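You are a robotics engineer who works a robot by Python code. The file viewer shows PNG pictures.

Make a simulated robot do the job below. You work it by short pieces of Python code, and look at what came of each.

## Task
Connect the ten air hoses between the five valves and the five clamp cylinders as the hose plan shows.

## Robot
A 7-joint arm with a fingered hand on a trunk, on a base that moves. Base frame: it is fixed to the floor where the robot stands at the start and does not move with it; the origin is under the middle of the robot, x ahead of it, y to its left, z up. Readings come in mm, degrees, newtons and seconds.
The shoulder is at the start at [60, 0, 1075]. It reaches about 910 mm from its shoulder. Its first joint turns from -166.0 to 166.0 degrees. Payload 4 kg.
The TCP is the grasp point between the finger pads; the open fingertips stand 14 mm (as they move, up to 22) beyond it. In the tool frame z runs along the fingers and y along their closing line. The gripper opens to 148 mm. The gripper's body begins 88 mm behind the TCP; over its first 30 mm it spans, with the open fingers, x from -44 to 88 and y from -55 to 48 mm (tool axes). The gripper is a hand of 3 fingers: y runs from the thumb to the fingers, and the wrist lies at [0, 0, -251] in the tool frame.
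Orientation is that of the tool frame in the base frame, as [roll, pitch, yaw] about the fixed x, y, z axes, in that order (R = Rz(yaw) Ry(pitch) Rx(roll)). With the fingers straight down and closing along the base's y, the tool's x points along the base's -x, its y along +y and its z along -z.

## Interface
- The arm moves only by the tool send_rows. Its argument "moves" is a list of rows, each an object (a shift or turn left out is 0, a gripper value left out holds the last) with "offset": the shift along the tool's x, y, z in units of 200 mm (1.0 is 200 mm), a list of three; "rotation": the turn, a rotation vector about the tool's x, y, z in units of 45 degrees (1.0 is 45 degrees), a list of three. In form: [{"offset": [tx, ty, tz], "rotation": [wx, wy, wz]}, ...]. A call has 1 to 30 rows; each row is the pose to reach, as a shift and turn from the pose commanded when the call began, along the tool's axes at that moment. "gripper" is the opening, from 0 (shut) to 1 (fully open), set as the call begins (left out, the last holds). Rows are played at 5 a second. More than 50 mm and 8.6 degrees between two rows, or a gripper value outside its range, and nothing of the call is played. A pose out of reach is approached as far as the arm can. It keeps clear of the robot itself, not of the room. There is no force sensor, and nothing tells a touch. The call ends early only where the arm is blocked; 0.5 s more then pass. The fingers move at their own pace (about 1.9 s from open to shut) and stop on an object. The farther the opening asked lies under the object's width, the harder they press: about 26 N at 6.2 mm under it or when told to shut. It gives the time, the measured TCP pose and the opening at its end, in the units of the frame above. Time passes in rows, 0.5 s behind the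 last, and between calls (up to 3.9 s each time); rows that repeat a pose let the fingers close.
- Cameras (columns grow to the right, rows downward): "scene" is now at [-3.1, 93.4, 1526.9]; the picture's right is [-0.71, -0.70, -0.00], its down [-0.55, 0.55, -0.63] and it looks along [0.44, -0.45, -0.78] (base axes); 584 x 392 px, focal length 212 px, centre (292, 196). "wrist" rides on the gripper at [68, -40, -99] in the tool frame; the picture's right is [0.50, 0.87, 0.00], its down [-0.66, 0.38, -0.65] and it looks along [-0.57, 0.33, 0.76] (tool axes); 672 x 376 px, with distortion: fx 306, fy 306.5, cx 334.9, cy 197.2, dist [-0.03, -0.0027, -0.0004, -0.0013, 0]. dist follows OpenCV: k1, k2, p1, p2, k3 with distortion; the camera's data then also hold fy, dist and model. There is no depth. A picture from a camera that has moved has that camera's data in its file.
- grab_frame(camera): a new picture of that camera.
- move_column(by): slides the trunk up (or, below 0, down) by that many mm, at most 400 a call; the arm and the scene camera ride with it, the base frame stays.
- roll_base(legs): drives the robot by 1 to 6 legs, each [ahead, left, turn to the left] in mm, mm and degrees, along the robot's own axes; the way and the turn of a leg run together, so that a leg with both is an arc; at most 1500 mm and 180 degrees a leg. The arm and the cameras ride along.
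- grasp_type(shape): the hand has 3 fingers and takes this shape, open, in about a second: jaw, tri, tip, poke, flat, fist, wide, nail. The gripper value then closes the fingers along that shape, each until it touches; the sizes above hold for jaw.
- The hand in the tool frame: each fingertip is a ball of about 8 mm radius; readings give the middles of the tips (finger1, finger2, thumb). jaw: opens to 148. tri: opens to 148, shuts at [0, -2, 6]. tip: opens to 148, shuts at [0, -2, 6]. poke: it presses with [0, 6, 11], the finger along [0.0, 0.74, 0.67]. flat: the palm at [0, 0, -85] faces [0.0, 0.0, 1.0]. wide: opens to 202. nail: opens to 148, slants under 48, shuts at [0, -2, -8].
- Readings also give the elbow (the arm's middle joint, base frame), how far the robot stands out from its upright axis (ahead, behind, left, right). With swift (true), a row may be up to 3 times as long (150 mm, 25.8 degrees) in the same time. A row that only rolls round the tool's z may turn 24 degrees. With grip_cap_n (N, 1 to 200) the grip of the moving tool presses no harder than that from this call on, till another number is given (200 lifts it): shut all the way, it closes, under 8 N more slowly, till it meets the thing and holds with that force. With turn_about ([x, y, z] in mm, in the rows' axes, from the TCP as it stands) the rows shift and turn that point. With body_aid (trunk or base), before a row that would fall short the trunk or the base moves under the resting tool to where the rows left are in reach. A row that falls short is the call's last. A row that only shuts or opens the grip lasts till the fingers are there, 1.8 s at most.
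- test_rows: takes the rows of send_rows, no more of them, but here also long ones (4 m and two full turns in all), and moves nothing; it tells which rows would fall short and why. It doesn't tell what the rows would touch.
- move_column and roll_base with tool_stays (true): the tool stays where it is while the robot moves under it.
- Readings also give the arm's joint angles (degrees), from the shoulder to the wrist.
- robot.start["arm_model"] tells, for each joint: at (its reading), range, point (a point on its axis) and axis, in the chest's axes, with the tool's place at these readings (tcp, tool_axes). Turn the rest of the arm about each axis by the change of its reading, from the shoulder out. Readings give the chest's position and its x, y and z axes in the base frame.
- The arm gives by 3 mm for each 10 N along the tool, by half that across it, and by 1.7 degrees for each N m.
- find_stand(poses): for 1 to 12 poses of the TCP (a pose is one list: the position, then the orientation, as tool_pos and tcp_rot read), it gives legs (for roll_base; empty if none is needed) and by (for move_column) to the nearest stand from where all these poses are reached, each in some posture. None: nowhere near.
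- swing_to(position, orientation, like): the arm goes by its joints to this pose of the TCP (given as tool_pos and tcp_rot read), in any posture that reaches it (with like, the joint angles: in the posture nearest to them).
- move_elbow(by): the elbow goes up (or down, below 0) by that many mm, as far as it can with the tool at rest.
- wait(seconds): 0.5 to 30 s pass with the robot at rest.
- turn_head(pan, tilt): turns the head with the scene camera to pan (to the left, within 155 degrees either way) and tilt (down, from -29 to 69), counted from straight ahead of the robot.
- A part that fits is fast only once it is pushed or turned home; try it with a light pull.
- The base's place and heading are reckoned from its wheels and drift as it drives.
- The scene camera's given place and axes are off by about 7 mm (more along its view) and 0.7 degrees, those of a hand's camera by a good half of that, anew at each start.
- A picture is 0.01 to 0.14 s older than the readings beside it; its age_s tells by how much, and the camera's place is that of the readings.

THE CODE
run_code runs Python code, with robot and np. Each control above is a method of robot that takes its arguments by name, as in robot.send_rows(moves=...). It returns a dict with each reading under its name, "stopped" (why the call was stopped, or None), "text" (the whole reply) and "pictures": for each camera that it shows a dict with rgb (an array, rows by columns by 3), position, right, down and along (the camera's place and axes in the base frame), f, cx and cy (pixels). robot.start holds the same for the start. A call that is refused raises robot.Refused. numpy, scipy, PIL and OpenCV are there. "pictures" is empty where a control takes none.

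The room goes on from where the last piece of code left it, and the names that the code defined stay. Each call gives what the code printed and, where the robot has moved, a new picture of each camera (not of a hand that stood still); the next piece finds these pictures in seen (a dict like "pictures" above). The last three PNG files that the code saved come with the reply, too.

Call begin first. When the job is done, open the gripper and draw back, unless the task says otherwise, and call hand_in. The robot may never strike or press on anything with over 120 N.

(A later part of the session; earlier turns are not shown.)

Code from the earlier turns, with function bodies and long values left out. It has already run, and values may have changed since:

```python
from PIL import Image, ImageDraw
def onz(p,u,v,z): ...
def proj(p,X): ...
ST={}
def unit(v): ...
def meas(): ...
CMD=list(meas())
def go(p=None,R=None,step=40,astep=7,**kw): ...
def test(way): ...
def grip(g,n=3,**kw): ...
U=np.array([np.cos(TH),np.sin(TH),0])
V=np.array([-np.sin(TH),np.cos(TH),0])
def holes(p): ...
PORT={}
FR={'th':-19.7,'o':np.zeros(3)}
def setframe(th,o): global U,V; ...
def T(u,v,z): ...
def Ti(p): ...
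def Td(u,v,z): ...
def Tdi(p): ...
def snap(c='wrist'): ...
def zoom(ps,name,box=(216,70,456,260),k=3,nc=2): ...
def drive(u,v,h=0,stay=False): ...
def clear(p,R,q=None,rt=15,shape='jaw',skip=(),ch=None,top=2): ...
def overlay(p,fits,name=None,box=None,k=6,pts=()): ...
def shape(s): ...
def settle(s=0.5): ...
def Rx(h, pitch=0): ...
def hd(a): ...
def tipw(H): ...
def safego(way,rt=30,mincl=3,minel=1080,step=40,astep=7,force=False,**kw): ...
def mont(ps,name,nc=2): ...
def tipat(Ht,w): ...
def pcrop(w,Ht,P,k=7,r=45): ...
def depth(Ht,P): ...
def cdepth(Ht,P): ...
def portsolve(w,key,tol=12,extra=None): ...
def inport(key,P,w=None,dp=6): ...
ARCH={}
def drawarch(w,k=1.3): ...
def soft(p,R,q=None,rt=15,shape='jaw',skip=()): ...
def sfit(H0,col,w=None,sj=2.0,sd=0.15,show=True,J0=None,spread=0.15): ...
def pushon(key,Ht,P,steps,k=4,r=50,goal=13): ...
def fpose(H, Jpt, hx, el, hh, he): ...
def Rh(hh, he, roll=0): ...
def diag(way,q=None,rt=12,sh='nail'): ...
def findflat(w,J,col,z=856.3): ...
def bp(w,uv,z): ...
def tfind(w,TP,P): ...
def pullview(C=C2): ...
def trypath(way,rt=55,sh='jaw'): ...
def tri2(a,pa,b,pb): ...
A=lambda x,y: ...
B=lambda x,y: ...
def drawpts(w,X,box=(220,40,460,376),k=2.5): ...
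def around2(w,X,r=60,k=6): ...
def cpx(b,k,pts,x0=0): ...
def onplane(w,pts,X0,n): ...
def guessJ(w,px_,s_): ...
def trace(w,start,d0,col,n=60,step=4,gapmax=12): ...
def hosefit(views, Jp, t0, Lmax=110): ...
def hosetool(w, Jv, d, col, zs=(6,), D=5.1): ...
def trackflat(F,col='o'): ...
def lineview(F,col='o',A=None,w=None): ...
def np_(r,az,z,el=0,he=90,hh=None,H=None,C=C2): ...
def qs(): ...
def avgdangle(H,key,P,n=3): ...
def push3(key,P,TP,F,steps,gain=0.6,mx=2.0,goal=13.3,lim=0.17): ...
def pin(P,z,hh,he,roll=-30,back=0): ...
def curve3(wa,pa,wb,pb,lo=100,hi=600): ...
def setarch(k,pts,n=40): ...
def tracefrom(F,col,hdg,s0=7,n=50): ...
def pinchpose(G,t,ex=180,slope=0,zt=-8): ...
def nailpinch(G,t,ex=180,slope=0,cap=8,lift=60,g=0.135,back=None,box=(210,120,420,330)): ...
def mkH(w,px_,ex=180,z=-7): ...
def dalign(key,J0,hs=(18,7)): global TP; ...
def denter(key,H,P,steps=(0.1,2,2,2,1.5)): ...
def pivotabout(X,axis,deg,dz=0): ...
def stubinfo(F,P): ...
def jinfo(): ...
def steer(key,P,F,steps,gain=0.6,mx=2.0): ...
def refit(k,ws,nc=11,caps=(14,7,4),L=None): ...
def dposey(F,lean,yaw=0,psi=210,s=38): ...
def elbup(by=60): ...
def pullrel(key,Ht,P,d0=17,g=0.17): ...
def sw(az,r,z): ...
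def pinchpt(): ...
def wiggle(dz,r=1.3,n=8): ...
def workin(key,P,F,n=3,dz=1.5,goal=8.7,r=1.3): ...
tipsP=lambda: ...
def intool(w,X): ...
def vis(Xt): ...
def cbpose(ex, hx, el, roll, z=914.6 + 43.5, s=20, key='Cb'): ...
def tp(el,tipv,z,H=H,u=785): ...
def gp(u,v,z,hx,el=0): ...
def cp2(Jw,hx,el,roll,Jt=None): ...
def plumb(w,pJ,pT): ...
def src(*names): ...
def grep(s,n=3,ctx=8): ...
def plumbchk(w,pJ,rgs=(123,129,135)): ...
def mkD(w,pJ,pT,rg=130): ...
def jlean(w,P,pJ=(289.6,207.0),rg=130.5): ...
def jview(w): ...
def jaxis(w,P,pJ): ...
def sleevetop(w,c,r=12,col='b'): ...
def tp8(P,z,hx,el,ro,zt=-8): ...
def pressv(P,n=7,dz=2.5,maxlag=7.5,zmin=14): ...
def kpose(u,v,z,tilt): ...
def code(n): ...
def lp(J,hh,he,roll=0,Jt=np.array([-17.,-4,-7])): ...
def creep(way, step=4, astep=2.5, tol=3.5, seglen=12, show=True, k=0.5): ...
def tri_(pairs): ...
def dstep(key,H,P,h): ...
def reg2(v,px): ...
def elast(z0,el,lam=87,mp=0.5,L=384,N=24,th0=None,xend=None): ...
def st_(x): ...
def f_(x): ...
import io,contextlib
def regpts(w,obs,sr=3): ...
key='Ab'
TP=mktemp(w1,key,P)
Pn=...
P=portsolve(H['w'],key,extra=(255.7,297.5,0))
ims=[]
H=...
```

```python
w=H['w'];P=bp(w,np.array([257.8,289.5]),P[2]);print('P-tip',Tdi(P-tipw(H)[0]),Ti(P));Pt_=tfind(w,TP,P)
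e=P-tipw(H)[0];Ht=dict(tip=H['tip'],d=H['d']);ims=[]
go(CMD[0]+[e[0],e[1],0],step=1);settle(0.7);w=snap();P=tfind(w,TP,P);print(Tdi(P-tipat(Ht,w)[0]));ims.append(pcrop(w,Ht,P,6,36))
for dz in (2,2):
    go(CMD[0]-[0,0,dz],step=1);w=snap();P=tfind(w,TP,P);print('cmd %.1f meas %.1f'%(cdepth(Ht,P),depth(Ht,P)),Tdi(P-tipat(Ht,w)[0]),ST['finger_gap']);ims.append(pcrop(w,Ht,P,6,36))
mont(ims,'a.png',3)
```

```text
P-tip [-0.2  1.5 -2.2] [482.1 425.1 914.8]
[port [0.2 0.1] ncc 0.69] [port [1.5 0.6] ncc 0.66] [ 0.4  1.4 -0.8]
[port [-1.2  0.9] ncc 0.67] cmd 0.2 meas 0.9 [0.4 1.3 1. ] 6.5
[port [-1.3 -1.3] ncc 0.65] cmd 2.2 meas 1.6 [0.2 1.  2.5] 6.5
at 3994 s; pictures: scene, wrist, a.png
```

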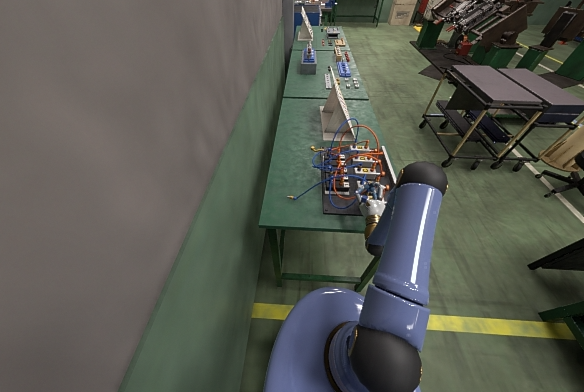

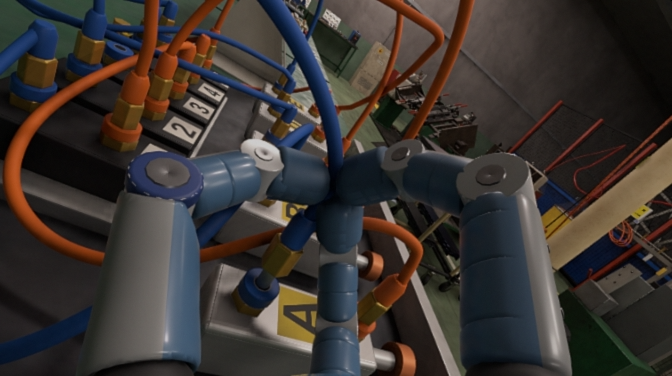

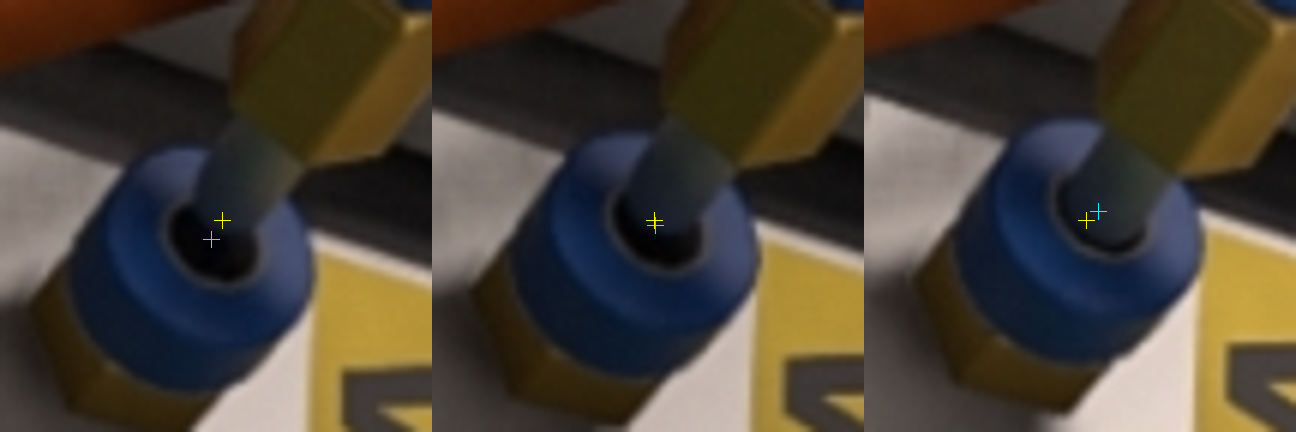

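```python
ims=[]
for dv,dz in ((1,2),(1,2),(1,2)):
    go(CMD[0]+Td(0,dv,-dz),step=1.2);w=snap();P=tfind(w,TP,P);print('cmd %.1f meas %.1f'%(cdepth(Ht,P),depth(Ht,P)),ST['finger_gap'],end=' ');F=inport(key,P,w,dp=max(4,depth(Ht,P)));ims.append(F['img'])
    if np.linalg.norm(F['d'][:2])>0.2: break
mont(ims,'a.png',3)
```

```text
[port [ 0.1 -2.2] ncc 0.67] cmd 4.2 meas 2.7 6.2 depth 2.9 lean(top) [-1.6 -6.5] score 50.8 64
[port [1.2 0.4] ncc 0.67] cmd 6.2 meas 5.2 6.2 depth 4.8 lean(top) [-0.4 -4.5] score 52.2 64
[port [0.2 2. ] ncc 0.63] cmd 8.2 meas 8.6 6.2 depth 6.9 lean(top) [ 0.4 -1.7] score 54.4 68
at 3996 s; pictures: scene, wrist, a.png
```

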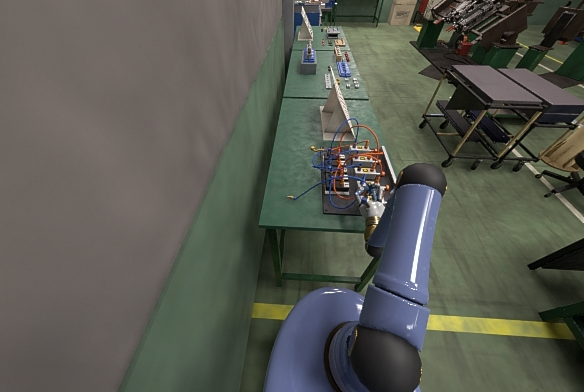

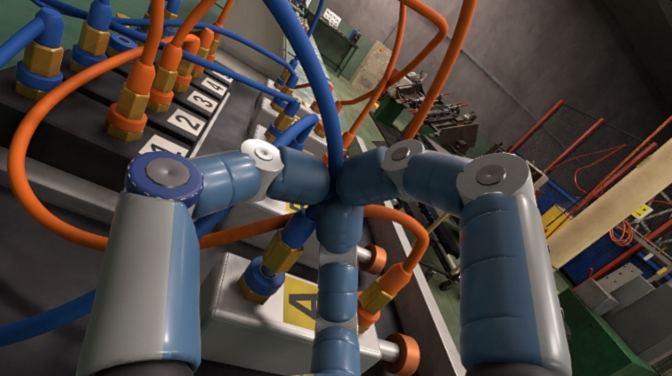

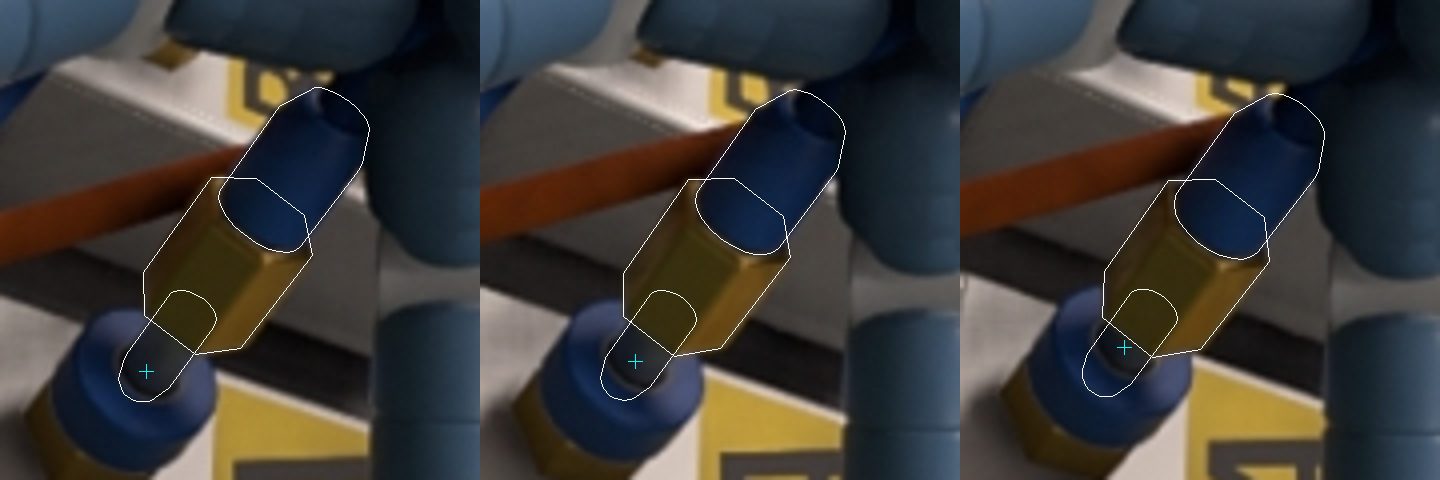

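```python
print(grip(0,n=2,grip_cap_n=17))
F=pushon(key,Ht,P,(2.5,2.5,2.0,2.0));print(clear(*meas(),None,12,'nail',top=3))
```

```text
(5.5, [[8.6, 6.1, -9.1], [-5.5, 5.9, -8.9], [-0.2, -10.0, -8.6]])
cmd 10.7 meas 9.6 lag [ 1.5 -1.1  1.1] gap 5.1  depth 8.3 lean(top) [-0.2 -2.3] score 55.3 70
cmd 13.2 meas 11.2 lag [ 1.5 -2.   2. ] gap 4.7  depth 8.3 lean(top) [-0.4 -2.6] score 50.4 65
cmd 15.2 meas 12.5 lag [ 1.3 -1.   2.7] gap 4.6  depth 8.0 lean(top) [ 0.2 -2.8] score 50.6 61
cmd 17.2 meas 13.6 lag [ 1.1 -1.8  3.6] gap 4.5  depth 9.9 lean(top) [-1.  -3.6] score 47.7 64
[(9.1, 'cylA', 19), (11.7, 'Ab', 17), (22.4, 'Ao', 18)]
at 3999 s; pictures: scene, wrist, a.png
```

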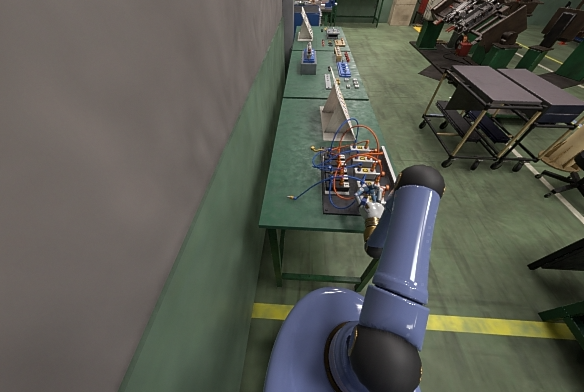

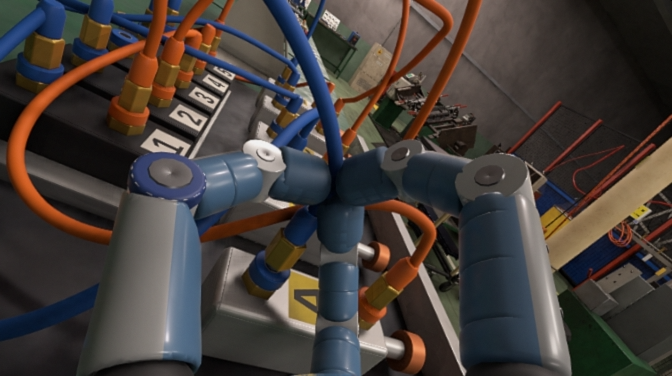

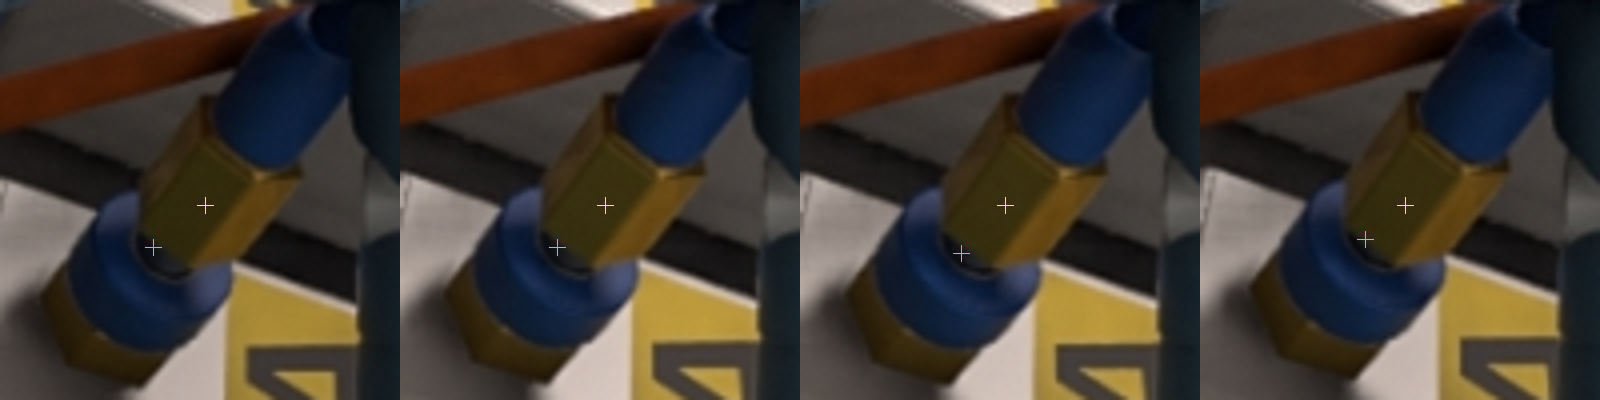

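```python
go(CMD[0]+Td(0,1.5,0),step=1)
F=pushon(key,Ht,P,(2.0,2.0,2.0));print(clear(*meas(),None,12,'nail',top=3))
```

```text
cmd 19.2 meas 16.5 lag [ 0.2 -1.1  2.7] gap 4.4  depth 13.9 lean(top) [-0.9 -1. ] score 49.1 60
cmd 21.2 meas 17.0 lag [ 0.5 -1.   4.2] gap 4.4  depth 13.2 lean(top) [-0.1 -0.6] score 47.3 58
cmd 23.2 meas 18.7 lag [ 1.3 -0.7  4.6] gap 4.3  depth 14.2 lean(top) [-1.1 -1.8] score 48.2 54
[(7.5, 'cylA', 19), (9.6, 'Ab', 15), (23.7, 'Ao', 17)]
at 4002 s; pictures: scene, wrist, a.png
```

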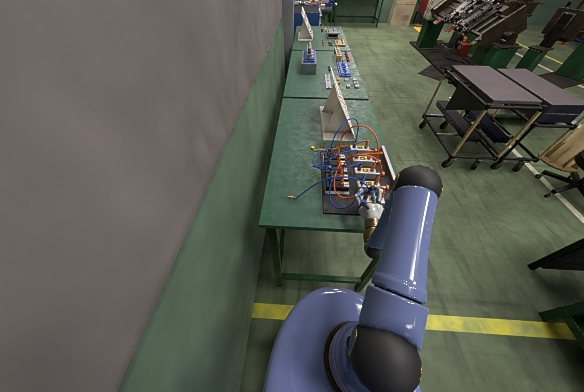

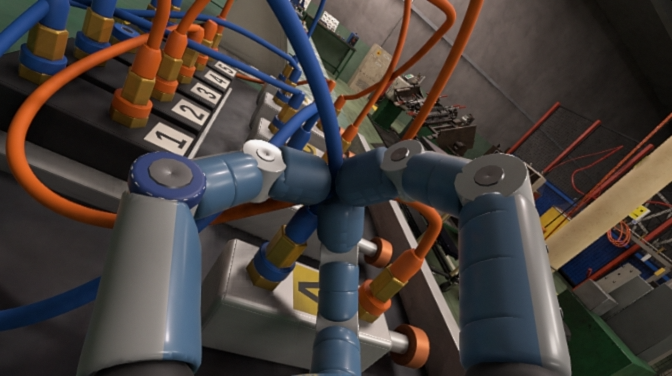

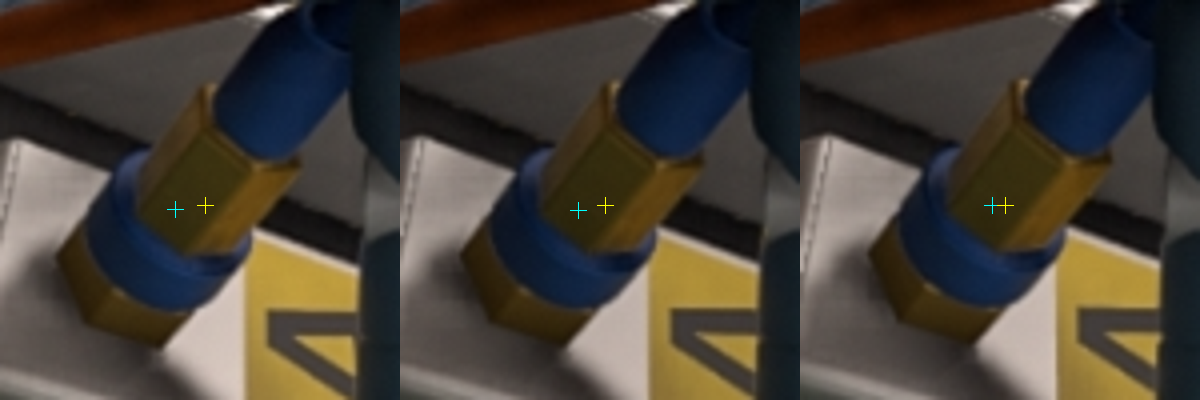

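```python
pullrel(key,Ht,P,d0=16.5,g=0.15);print(ST['fingertips'],clear(*meas(),None,20,'nail',top=3),soft(*meas(),None,20,'nail'))
```

```text
pull cmd 16.5 meas 15.5 gap 4.2 depth 13.5 lean(top) [-0.9 -1.8] score 44.0 53
pull cmd 11.5 meas 13.3 gap 4.3 depth 13.8 lean(top) [-1.2 -3.1] score 45.1 53
pull cmd 15.5 meas 13.7 gap 4.2 depth 12.9 lean(top) [-0.9 -1.8] score 44.6 53
[[16.8, 10.7, -7.4], [-16.7, 9.9, -7.4], [0.2, -18.9, -7.8]] [(-4.7, 'Ab', 12), (4.6, 'cylA', 18), (17.9, 'Ao', 17)] [(0, 'Bb1b', 26), (3, 'Ao3o', 24), (76, 'Bo1o', 3)]
at 4007 s; pictures: scene, wrist, a.png
```

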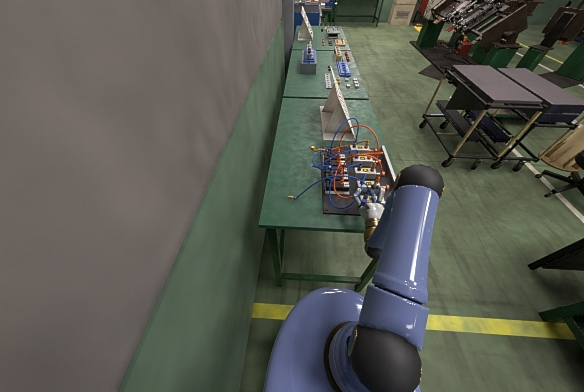

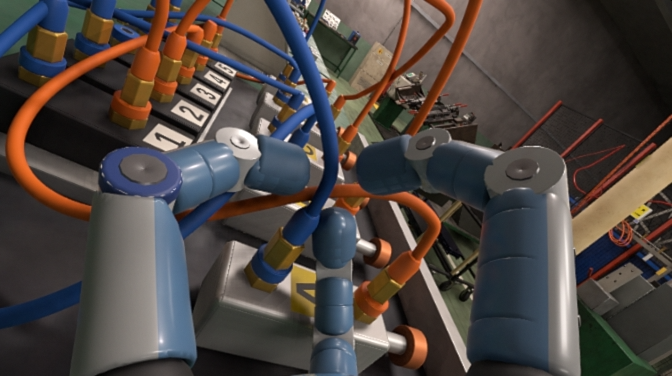

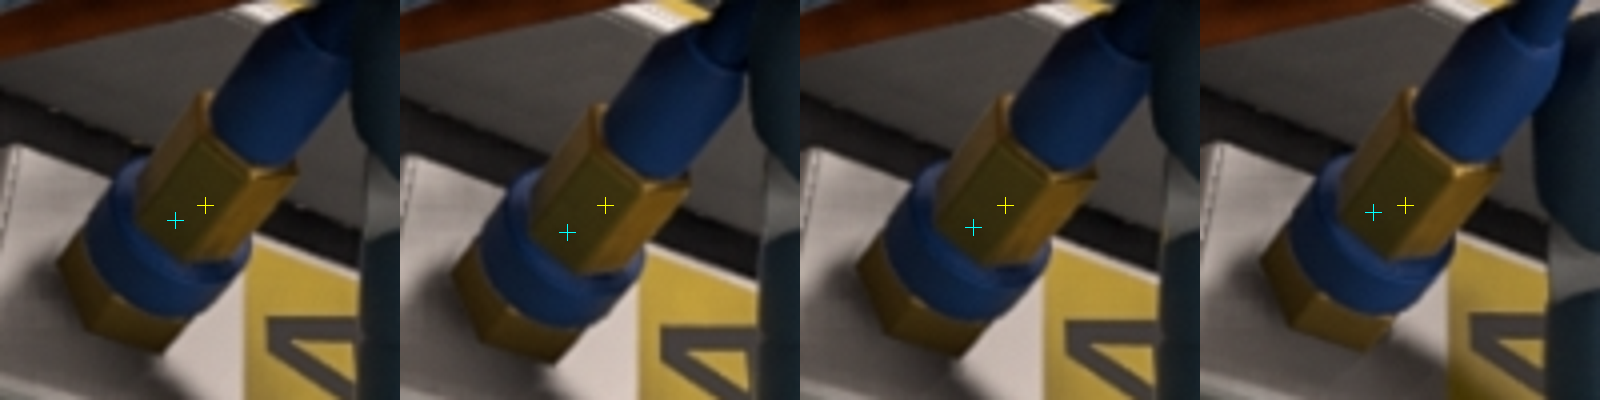

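```python
c=CMD[0].copy();R=CMD[1].copy()
way=[(c+Td(-1,14,3),R),(c+Td(-3,38,12),R),(c+Td(-5,65,28),R)]
diag(way,rt=20);creep(way,step=5,seglen=14);settle();w=snap();F=inport(key,P,w,dp=13);qs();vb=[w]
```

```text
[480. 437. 966.] wr [488. 685. 926.] [19, 65, -1, 121, -19, -105, 84] err 0 (5.1, 'Ab', 12) [(9, 'Ao3o', 12), (10, 'Bb1b', 26)]
[478. 461. 975.] wr [486. 709. 935.] [20, 64, -2, 126, -20, -109, 84] err 0 (28.6, 'Ab', 12) [(30, 'Ao3o', 12), (32, 'Bb1b', 27)]
[476. 488. 991.] wr [484. 736. 951.] [21, 61, -4, 131, -22, -112, 83] err 0 (58.5, 'Ab', 13) [(58, 'Ao3o', 12), (62, 'Bb1b', 27)]
at [476. 488. 991.] ok True
depth 13.7 lean(top) [-0.6 -1.8] score 27.0 32
[20, 62, -4, 131, -22, -112, 84] gap 23.2
at 4013 s; pictures: scene, wrist, c.png
```

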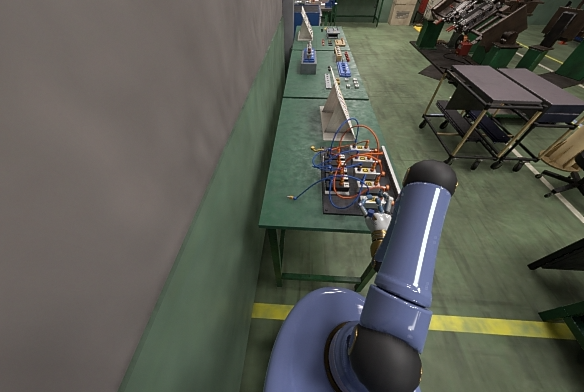

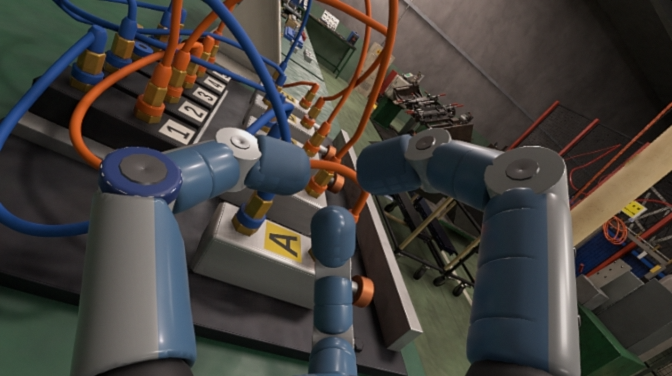

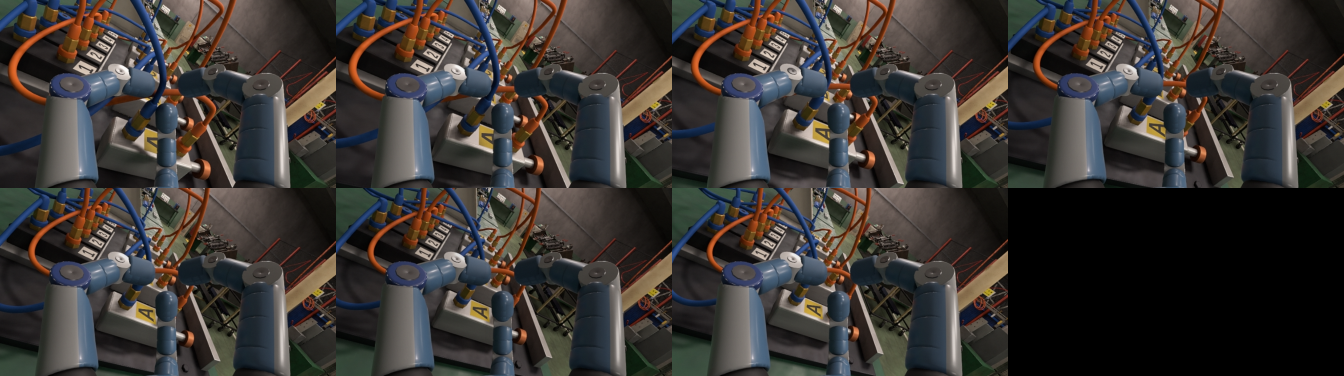

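```python
s=snap('scene');Image.fromarray(s['rgb']).crop((260,130,400,240)).resize((1120,880),Image.BICUBIC).save('a.png')
setarch('Abt',[(482,425,944),(484,425,975),(520,422,1020),(610,415,1012),(710,405,945),(800,398,858)])
for hh in (80,84,88):
    way=[(T(500,500,1080),Rh(85,0,0)),(T(560,500,1180),Rh(hh,15,0)),(T(580,500,1200),Rh(hh,50,0)),(T(600,560,1200),Rh(hh,88,0))]
    print(hh);q=diag(way,rt=20)
for k in ('Db2b','Cb5b','Eb4b'): print(k,ARCH[k][::2].round().astype(int).tolist())
```

```text
Abt len 426
80
[ 500.  500. 1080.] wr [ 522.  750. 1080.] [19, 34, 0, 146, -15, -91, 90] err 6 (117.6, 'Ab', 15) [(90, 'Abt', 13), (111, 'Ao3o', 15)]
[ 560.  500. 1180.] wr [ 602.  739. 1245.] [8, -2, 8, 145, 14, -39, 82] err 32 (220.4, 'Ab', 15) [(144, 'Bo1o', 12), (151, 'Abt', 15)]
[ 580.  500. 1200.] wr [ 608.  659. 1392.] [92, -29, 72, 117, 49, 39, 57] err 0 (157.0, 'wall', 47) [(163, 'Bo1o', 0), (187, 'Abt', 12)]
[ 600.  560. 1200.] wr [ 602.  569. 1451.] [120, -32, 92, 90, 33, 86, 71] err 0 (169.9, 'wall', 47) [(186, 'Bo1o', 3), (208, 'Abt', 3)]
84
[ 500.  500. 1080.] wr [ 522.  750. 1080.] [19, 34, 0, 146, -15, -91, 90] err 6 (117.6, 'Ab', 15) [(90, 'Abt', 13), (111, 'Ao3o', 15)]
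[ 560.  500. 1180.] wr [ 585.  741. 1245.] [10, -2, 6, 146, 1, -38, 89] err 31 (219.4, 'Ab', 15) [(143, 'Bo1o', 12), (150, 'Abt', 15)]
[ 580.  500. 1200.] wr [ 597.  660. 1392.] [39, -5, 36, 117, 2, 27, 92] err 0 (264.6, 'Ab', 15) [(162, 'Bo1o', 0), (186, 'Abt', 12)]
[ 600.  560. 1200.] wr [ 601.  569. 1451.] [34, 12, 40, 91, -8, 78, 102] err 0 (288.7, 'Ab', 3) [(186, 'Bo1o', 3), (207, 'Abt', 3)]
88
[ 500.  500. 1080.] wr [ 522.  750. 1080.] [19, 34, 0, 146, -15, -91, 90] err 6 (117.6, 'Ab', 15) [(90, 'Abt', 13), (111, 'Ao3o', 15)]
[ 560.  500. 1180.] wr [ 568.  742. 1245.] [12, -2, 4, 146, -11, -39, 97] err 29 (218.5, 'Ab', 15) [(143, 'Bo1o', 12), (149, 'Abt', 15)]
[ 580.  500. 1200.] wr [ 586.  661. 1392.] [-58, -8, -56, 117, -15, 28, 102] err 0 (263.4, 'Ab', 15) [(162, 'Bo1o', 0), (186, 'Abt', 12)]
[ 600.  560. 1200.] wr [ 600.  569. 1451.] [-51, 17, -63, 91, 16, 80, 77] err 0 (239.6, 'wall', 47) [(185, 'Bo1o', 3), (206, 'Abt', 3)]
Db2b [[481, 155, 944], [500, 160, 948], [519, 165, 950], [538, 170, 948], [558, 176, 944], [577, 183, 939], [596, 191, 933], [612, 200, 925], [629, 206, 915], [647, 209, 905], [665, 215, 899], [682, 225, 897], [696, 237, 903], [703, 251, 916], [703, 266, 929], [696, 281, 939], [683, 291, 949], [665, 295, 956], [646, 296, 956], [629, 295, 949]]
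Cb5b [[482, 245, 944], [500, 254, 940], [519, 262, 937], [537, 271, 938], [556, 278, 939], [576, 282, 937], [597, 286, 936], [617, 288, 937], [637, 287, 936], [655, 281, 930], [671, 270, 923], [685, 255, 918], [695, 238, 914], [700, 219, 911], [701, 198, 911], [695, 178, 913], [684, 161, 917], [667, 150, 922], [649, 145, 929], [631, 145, 939]]
Eb4b [[482, 65, 945], [482, 65, 966], [482, 63, 988], [484, 61, 1009], [490, 61, 1030], [499, 66, 1048], [510, 75, 1063], [520, 89, 1075], [530, 103, 1085], [541, 119, 1094], [552, 135, 1099], [565, 152, 1098], [580, 163, 1089], [594, 168, 1074], [606, 174, 1057], [614, 182, 1038], [618, 188, 1019], [621, 191, 998], [622, 193, 977], [622, 194, 956]]
at 4013 s; pictures: a.png
```

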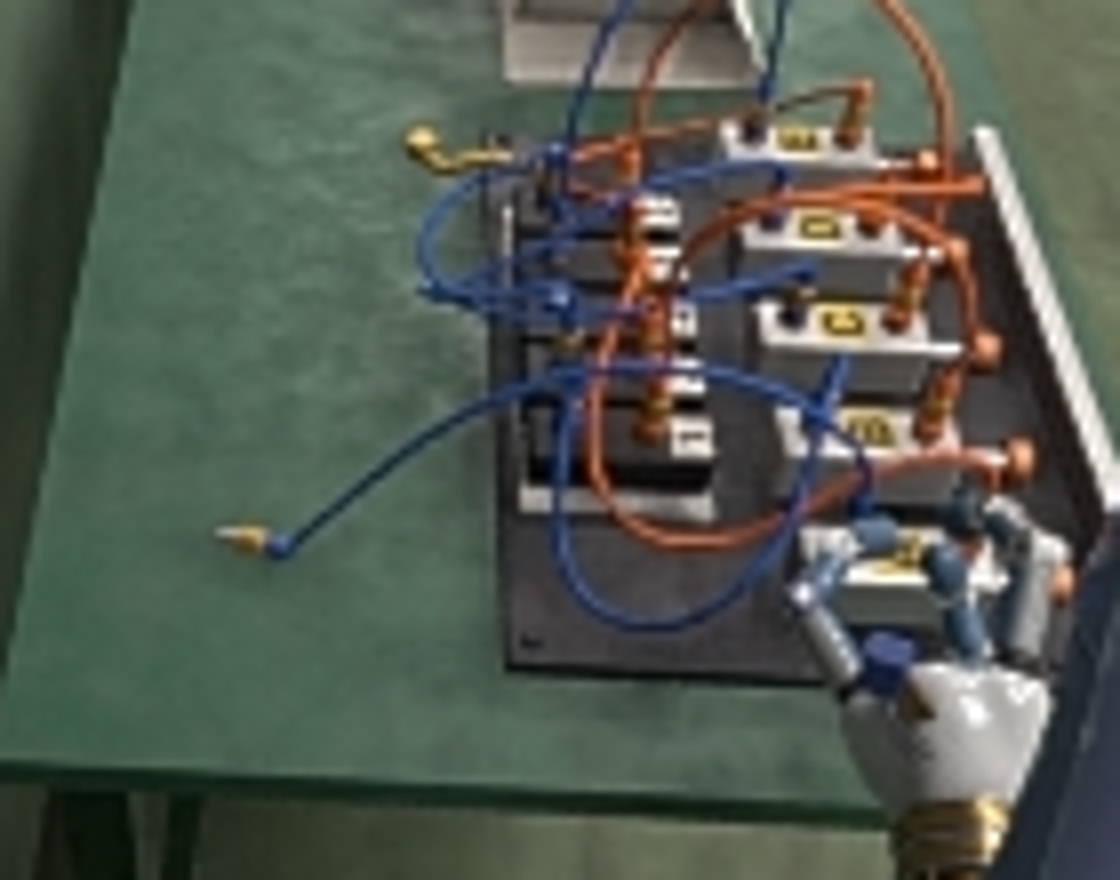

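```python
best=None
for hh in (84,86,88,90,92):
    way=[(T(490,485,1070),Rh(85,3,0)),(T(560,460,1170),Rh(hh,18,0)),(T(600,450,1190),Rh(hh,35,0)),(T(600,450,1200),Rh(hh,55,0)),(T(610,520,1200),Rh(hh,88,0))]
    with contextlib.redirect_stdout(io.StringIO()): q=diag(way,rt=20)
    print(hh,q.round())
    if best is None or abs(q[2])<best[0]: best=(abs(q[2]),hh,way)
way=best[2];diag(way,rt=20)
for x in way: safego([x],20,step=18,astep=4);qs()
```

```text
84 [ 34.  22.  48.  81. 163. -82. -70.]
86 [ 34.  22.  50.  81. 162. -82. -72.]
88 [-1. 17.  1. 81. -0. 80. 93.]
90 [14. 17. 20. 81. -6. 81. 95.]
92 [ -38.   74. -124.   74. -103. -114.  171.]
[ 490.  485. 1070.] wr [ 512.  735. 1083.] [18, 34, -1, 144, -16, -85, 91] err 0 (102.6, 'Ab', 15) [(75, 'Abt', 25), (95, 'Ao3o', 15)]
[ 560.  460. 1170.] wr [ 568.  699. 1248.] [10, 4, 4, 138, -9, -34, 96] err 0 (197.0, 'Ab', 18) [(104, 'Bo1o', 13), (120, 'Abt', 15)]
[ 600.  450. 1190.] wr [ 607.  655. 1334.] [-7, 1, -6, 123, -46, 2, 137] err 0 (236.1, 'Ab', 15) [(125, 'Bo1o', 13), (146, 'Abt', 15)]
[ 600.  450. 1200.] wr [ 605.  594. 1406.] [0, 6, 0, 102, -2, 36, 93] err 0 (257.6, 'Ab', 15) [(138, 'Bo1o', 0), (168, 'Abt', 15)]
[ 610.  520. 1200.] wr [ 610.  529. 1451.] [-1, 17, 1, 81, 0, 80, 93] err 0 (281.9, 'Ab', 3) [(159, 'Bo1o', 3), (191, 'Abt', 3)]
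err 0 marg 3(q4) q [18, 34, -1, 144, -16, -85, 91] clear (64.8, 'Ab', 15) at 0/4 soft - elb 1309
[19, 34, -1, 144, -16, -85, 91] gap 23.2
err 0 marg 3(q4) q [11, 4, 4, 138, -9, -34, 96] clear (117.5, 'Ab', 15) at 0/5 soft - elb 1431
[11, 4, 5, 138, -8, -34, 95] gap 23.2
err 0 marg 12(q4) q [-11, 1, -10, 123, -45, 2, 136] clear (206.7, 'Ab', 17) at 0/4 soft - elb 1481
[-16, 1, -16, 122, -6, 2, 97] gap 23.2
err 0 marg 29(q4) q [-15, 7, -16, 102, 2, 36, 90] clear (241.3, 'Ab', 15) at 0/4 soft - elb 1476
[-14, 7, -15, 102, 4, 36, 88] gap 23.2
err 0 marg 34(q6) q [-13, 17, -15, 81, 4, 81, 89] clear (263.4, 'Ab', 15) at 0/7 soft - elb 1457
[-12, 17, -15, 81, 5, 81, 88] gap 23.2
at 4022 s; pictures: scene, wrist
```

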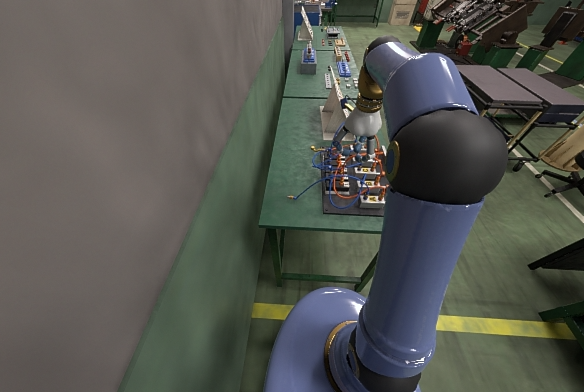

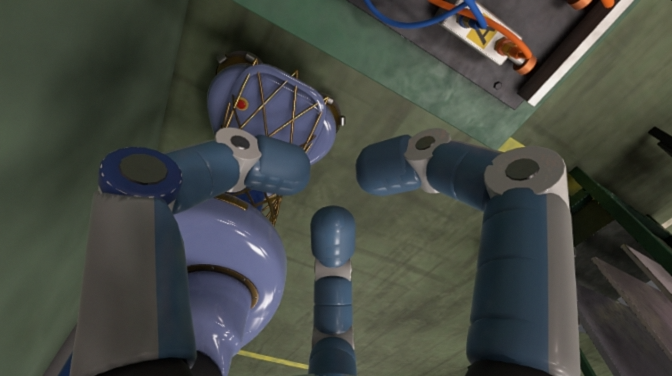

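```python
drive(618,815,-90);shape('jaw');grip(0.9,n=3)
vs_=[]
for pt,a in (((640,330,1190),-60),((690,330,1120),-10),((720,300,1090),60),((740,250,1060),130),((720,235,1050),178)):
    safego([(T(*pt),Rx(hd(a),0))],75,step=25,astep=7);settle();vs_.append(snap());qs()
mont([drawarch(w_,1) for w_ in vs_[1:]],'a.png',2)
```

```text
base (array([620.2, 812. ]), np.float64(-90.54398345225806)) [616.0, 300.0, 334.0, 307.0]
err 0 marg 34(q6) q [-12, 11, -10, 90, 2, 79, 61] clear (228.8, '1o', 12) at 6/7 soft - elb 1458
[-12, 11, -10, 91, 2, 78, 61] gap 132.6
err 0 marg 37(q6) q [-12, 14, -2, 99, 1, 67, 19] clear (158.4, '2b', 12) at 10/11 soft - elb 1463
[-12, 14, -2, 99, 0, 67, 19] gap 132.6
err 0 marg 48(q6) q [-6, 21, 9, 94, -4, 65, -45] clear (130.6, '1b', 24) at 13/14 soft - elb 1446
[-6, 22, 9, 94, -4, 65, -44] gap 132.6
err 0 marg 49(q6) q [1, 33, 22, 83, -13, 66, -107] clear (110.2, '4b', 24) at 14/15 soft - elb 1408
[1, 33, 22, 83, -13, 67, -107] gap 132.6
err 0 marg 19(q7) q [9, 37, 32, 81, -20, 68, -153] clear (93.1, '2b', 0) at 9/10 soft - elb 1393
[9, 38, 32, 81, -20, 67, -153] gap 132.6
at 4040 s; pictures: scene, wrist, a.png
```

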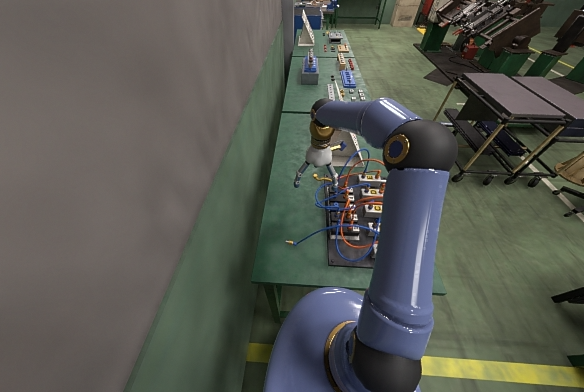

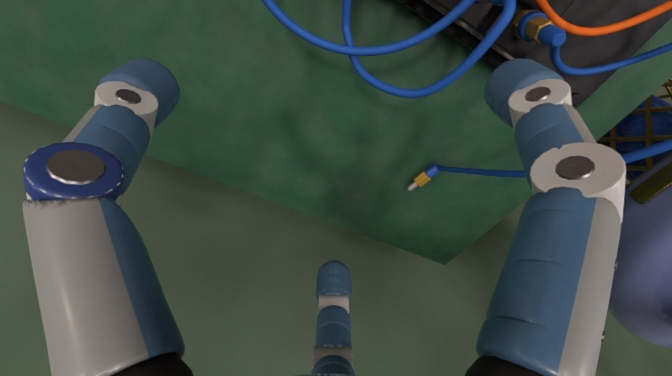

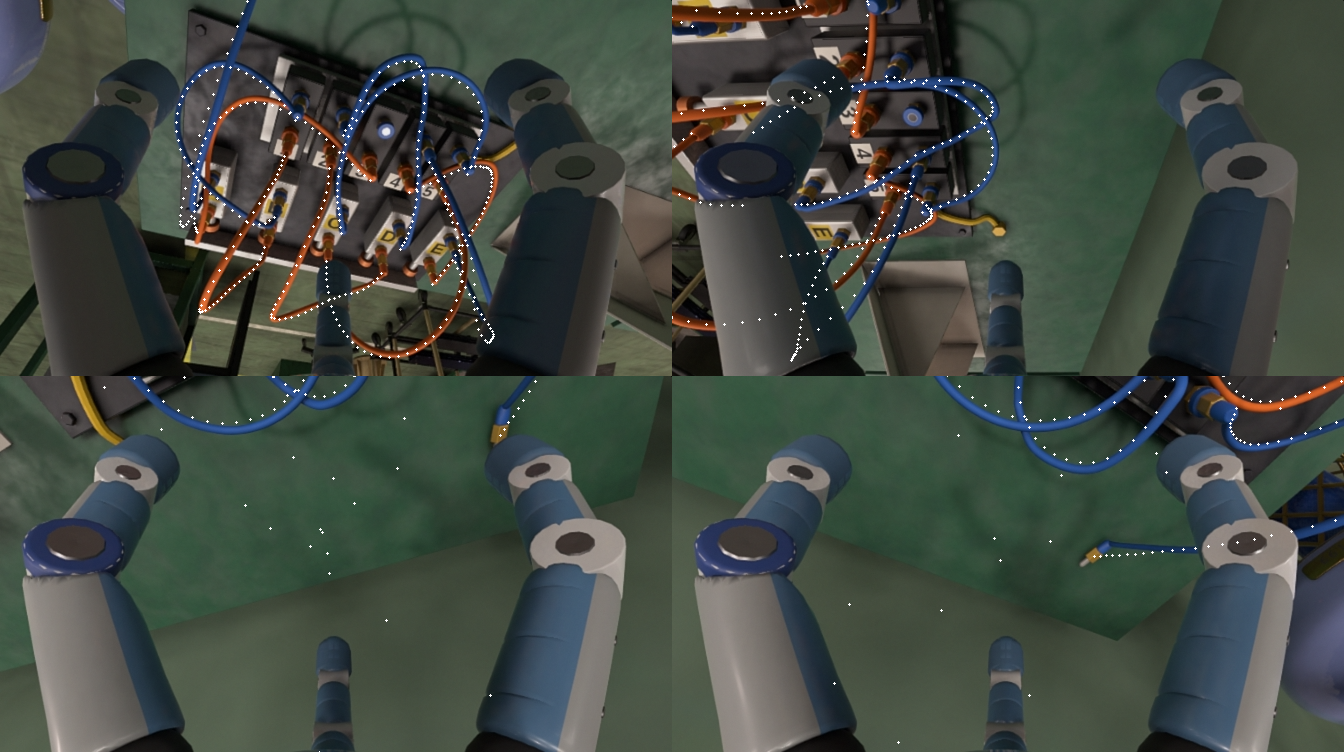

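```python
w=vs_[2];print(holes(w),proj(w,PORT['3b']));zoom([vs_[1]],'a.png',(270,40,500,260),4,1);zoom([w],'b.png',(130,30,350,240),4,1)
print(holes(vs_[1]),proj(vs_[1],PORT['3b']))
for v_ in vs_[1:3]:
    hs=[h for h in holes(v_) if h[0]=='b'];uv=proj(v_,PORT['3b'])[0]
    if hs:
        h=min(hs,key=lambda h:np.hypot(h[1]-uv[0],h[2]-uv[1]));print(Ti(bp(v_,np.array(h[1:3]),PORT['3b'][2])).round(1))
```

```text
[('b', np.float64(240.08107613469986), np.float64(117.1778916544656), np.float64(85.375)), ('o', np.float64(22.2253937007874), np.float64(137.11318897637796), np.float64(7.9375))] [[237.9 116.6]]
[('b', np.float64(385.702818627451), np.float64(131.140522875817), np.float64(76.5))] [[384.2 134.1]]
[625.9 245.1 914.6]
[624.  244.4 914.6]
at 4040 s; pictures: a.png, b.png
```

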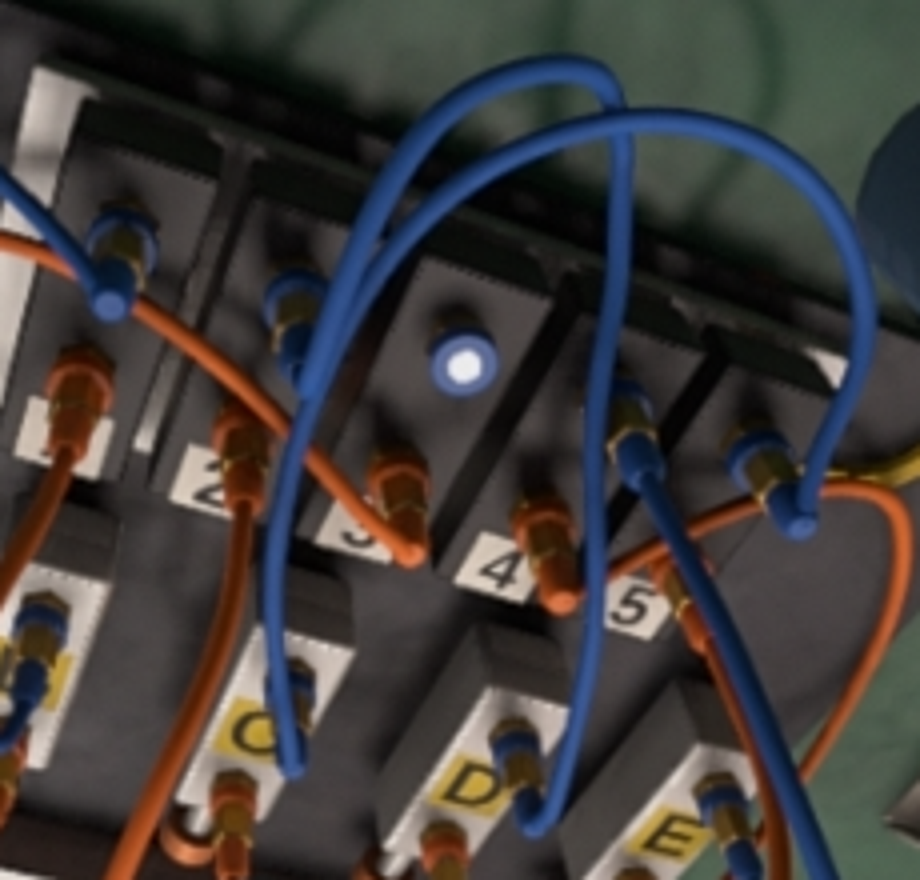

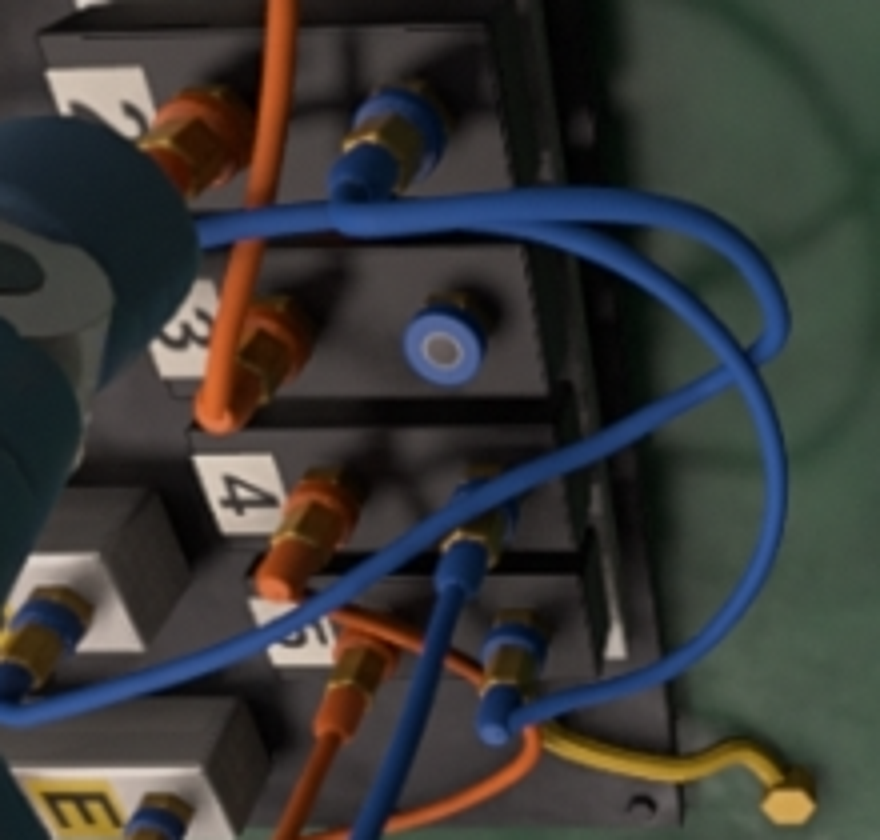

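```python
setframe(FR['th'],FR['o']+2.8*U-0.3*V)
for k in ('Db2b','Cb5b'): refit(k,vs_[1:],caps=(8,4))
Hn=dict(J=np.array([-18.,-3,-6]),d=unit(np.array([-1,-0.04,0.06])));Hn['tip']=Hn['J']+46*Hn['d']
for hh in (-25,-18,-10,0,10):
    for z in (962,946):
        p,R=fpose(Hn,(622,245,z),0,90,hh,0);print(hh,z,clear(p,R,None,12,'nail',top=3),soft(p,R,None,12,'nail'))
for hh in (-18,-10):
    way=[(T(760,380,950),Rx(hd(180),0)),fpose(Hn,(740,380,1000),175,35,0,55),fpose(Hn,(700,320,1030),165,58,-5,32),fpose(Hn,(660,265,1025),160,80,hh,10),fpose(Hn,(622,245,995),160,90,hh,0),fpose(Hn,(622,245,946),160,90,hh,0)]
    diag(way);print(test(way).split('\n')[0])
```

```text
Db2b cost 104 [[511, 163, 951], [550, 176, 952], [588, 190, 945], [620, 205, 924], [654, 212, 902], [689, 231, 899], [705, 257, 924], [692, 287, 947], [655, 297, 963], [620, 295, 944]]
Cb5b cost 119 [[511, 257, 944], [547, 276, 936], [587, 284, 933], [627, 287, 932], [665, 276, 924], [692, 246, 915], [703, 208, 910], [692, 168, 916], [658, 149, 927], [622, 145, 944]]
-25 962 [(21.3, '2b', 15), (21.4, '4b', 30), (29.0, '3b', 17)] [(-7, 'Eb4b', 30), (8, 'Cb5b', 19), (16, 'Db2b', 21)]
-25 946 [(5.4, '4b', 30), (16.0, '3b', 15), (19.2, 'valves', 18)] [(-8, 'Eb4b', 30), (-2, 'Cb5b', 21), (5, 'Db2b', 22)]
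-18 962 [(18.8, '2b', 15), (21.5, '4b', 30), (29.0, '3b', 17)] [(-2, 'Eb4b', 30), (5, 'Cb5b', 19), (10, 'Db2b', 22)]
-18 946 [(5.5, '4b', 30), (16.0, '3b', 15), (18.3, '2b', 15)] [(-5, 'Cb5b', 19), (-2, 'Eb4b', 30), (-1, 'Db2b', 22)]
-10 962 [(16.1, '2b', 15), (22.2, '4b', 29), (29.0, '3b', 17)] [(2, 'Cb5b', 19), (3, 'Eb4b', 29), (5, 'Db2b', 22)]
-10 946 [(6.7, '4b', 29), (15.5, '2b', 15), (16.0, '3b', 15)] [(-7, 'Cb5b', 21), (-5, 'Db2b', 22), (3, 'Eb4b', 29)]
0 962 [(13.0, '2b', 17), (23.9, '4b', 29), (29.0, '3b', 17)] [(-3, 'Db2b', 22), (-1, 'Cb5b', 19), (10, 'Eb4b', 29)]
0 946 [(9.7, '4b', 29), (12.6, '2b', 15), (14.6, 'valves', 19)] [(-9, 'Cb5b', 19), (-5, 'Db2b', 23), (9, 'Eb4b', 29)]
10 962 [(8.2, '2b', 17), (25.8, '4b', 27), (27.6, 'valves', 19)] [(-9, 'Db2b', 22), (-2, 'Cb5b', 19), (14, 'Eb4b', 27)]
10 946 [(8.2, '2b', 17), (12.1, 'valves', 19), (12.5, '4b', 27)] [(-10, 'Cb5b', 19), (-4, 'Db2b', 23), (14, 'Eb4b', 27)]
[760. 380. 950.] wr [ 760.  380. 1201.] [6, 28, 32, 118, -23, 40, -139] err 0 (98.8, 'valves', 3) [(18, 'Abt', 3), (76, 'Db2b', 30)]
[ 722.  384. 1004.] wr [ 853.  385. 1218.] [-15, 29, 23, 109, -39, 70, -120] err 0 (73.6, 'wall', 39) [(52, 'Abt', 0), (86, 'Db2b', 27)]
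[ 685.  325. 1041.] wr [ 890.  309. 1185.] [-22, 43, 15, 89, -48, 95, -119] err 0 (36.9, 'wall', 39) [(78, 'Db2b', 14), (84, 'Abt', 15)]
[ 651.  270. 1041.] wr [ 883.  195. 1099.] [-28, 67, -4, 55, -49, 114, -137] err 4 (43.6, 'wall', 39) [(46, 'Db2b', 18), (49, 'Eb4b', 30)]
[ 616.  249. 1013.] wr [ 854.  172. 1028.] [-30, 80, -18, 45, -48, 114, -145] err 3 (36.4, '2b', 17) [(1, 'Eb4b', 30), (21, 'Db2b', 19)]
[616. 249. 964.] wr [854. 172. 979.] [-30, 88, -21, 37, -43, 114, -145] err 2 (5.5, '4b', 30) [(-5, 'Cb5b', 19), (-2, 'Eb4b', 30)]
every row is in reach
[760. 380. 950.] wr [ 760.  380. 1201.] [6, 28, 32, 118, -23, 40, -139] err 0 (98.8, 'valves', 3) [(18, 'Abt', 3), (76, 'Db2b', 30)]
[ 722.  384. 1004.] wr [ 853.  385. 1218.] [-15, 29, 23, 109, -39, 70, -120] err 0 (73.6, 'wall', 39) [(52, 'Abt', 0), (86, 'Db2b', 27)]
[ 685.  325. 1041.] wr [ 890.  309. 1185.] [-22, 43, 15, 89, -48, 95, -119] err 0 (36.9, 'wall', 39) [(78, 'Db2b', 14), (84, 'Abt', 15)]
[ 651.  270. 1041.] wr [ 891.  228. 1099.] [-25, 62, 6, 66, -59, 112, -130] err 0 (35.7, 'wall', 39) [(44, 'Db2b', 18), (54, 'Eb4b', 27)]
[ 615.  248. 1013.] wr [ 862.  205. 1028.] [-24, 72, 2, 59, -65, 113, -135] err 0 (33.4, '2b', 18) [(7, 'Eb4b', 29), (16, 'Db2b', 19)]
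[615. 248. 964.] wr [862. 205. 979.] [-24, 79, 2, 53, -64, 113, -133] err 0 (6.7, '4b', 29) [(-7, 'Cb5b', 21), (-5, 'Db2b', 22)]
every row is in reach
at 4040 s; pictures: scene, wrist
```

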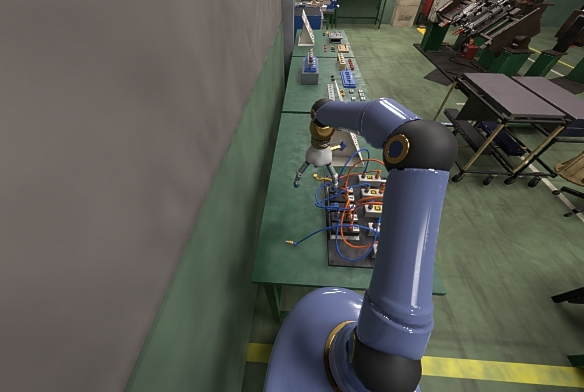

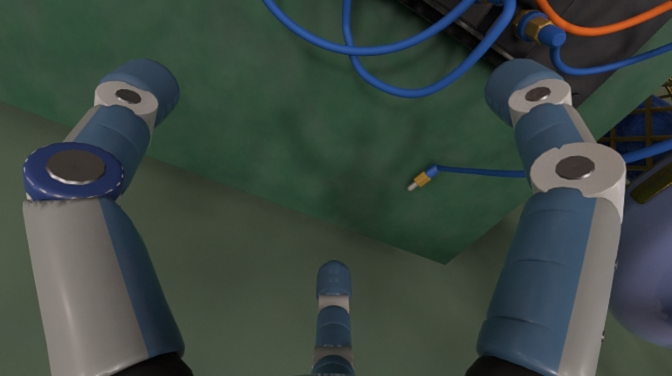

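```python
w=vs_[-1];Jg=onz(w,436,168,854);Jt_=Ti(Jg);print(Jt_.round())
safego([(T(770,300,1060),Rx(hd(178),0))],75,step=25,astep=7);shape('nail');grip(0.17,n=5)
setarch('Abt',[(482,425,944),(484,425,975),(520,420,1020),(610,408,1008),(700,396,940),(Jt_[0],Jt_[1],858)])
safego([(T(Jt_[0]+5,Jt_[1]-20,1000),Rx(hd(185),0))],22,step=25,astep=7);elbup(40)
vw=[]
for d_,a in (((0,-18,930),200),((-6,22,920),155),((0,2,903),180)):
    safego([(T(Jt_[0]+d_[0],Jt_[1]+d_[1],d_[2]),Rx(hd(a),0))],22,step=25,astep=7);settle();vw.append(snap());qs()
Fs=[findflat(w_,Jg,'b') for w_ in vw]
mont(vw,'a.png',2)
```

```text
[777. 405. 853.]
err 0 marg 21(q7) q [6, 29, 35, 93, -18, 63, -145] clear (97.1, '2b', 0) at 0/4 soft - elb 1402
Abt len 407
err 0 marg 27(q7) q [7, 23, 37, 115, -19, 48, -144] clear (130.5, 'wall', 19) at 4/5 soft - elb 1430
[-8, 20, 19, 115, -9, 46, -152] gap 24.8
elbow [ 648.  607. 1451.]
err 0 marg 10(q7) q [-8, 29, 20, 118, -16, 36, -162] clear (80.5, 'table', 0) at 3/4 soft (16, 'Abt', 3) elb 1424
[-7, 29, 20, 118, -17, 36, -162] gap 24.8
err 0 marg 14(q7) q [-18, 25, 9, 127, -8, 29, -123] clear (70.5, 'table', 0) at 9/10 soft (16, 'Abt', 3) elb 1426
[-17, 25, 10, 127, -9, 29, -122] gap 24.8
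err 0 marg 21(q4) q [-12, 30, 15, 123, -15, 29, -141] clear (53.5, 'table', 0) at 5/6 soft (18, 'Abt', 0) elb 1420
[-12, 30, 16, 122, -16, 30, -141] gap 24.8
pivot [774.  403.2 854.7] d [ 97.8 -21.   -0.6] score 58.2
pivot [775.  404.5 855.4] d [ 98.2 -19.   -0.1] score 34.5
pivot [776.4 405.  852.6] d [ 96.7 -24.9   6.2] score 39.0
at 4053 s; pictures: scene, wrist, a.png
```

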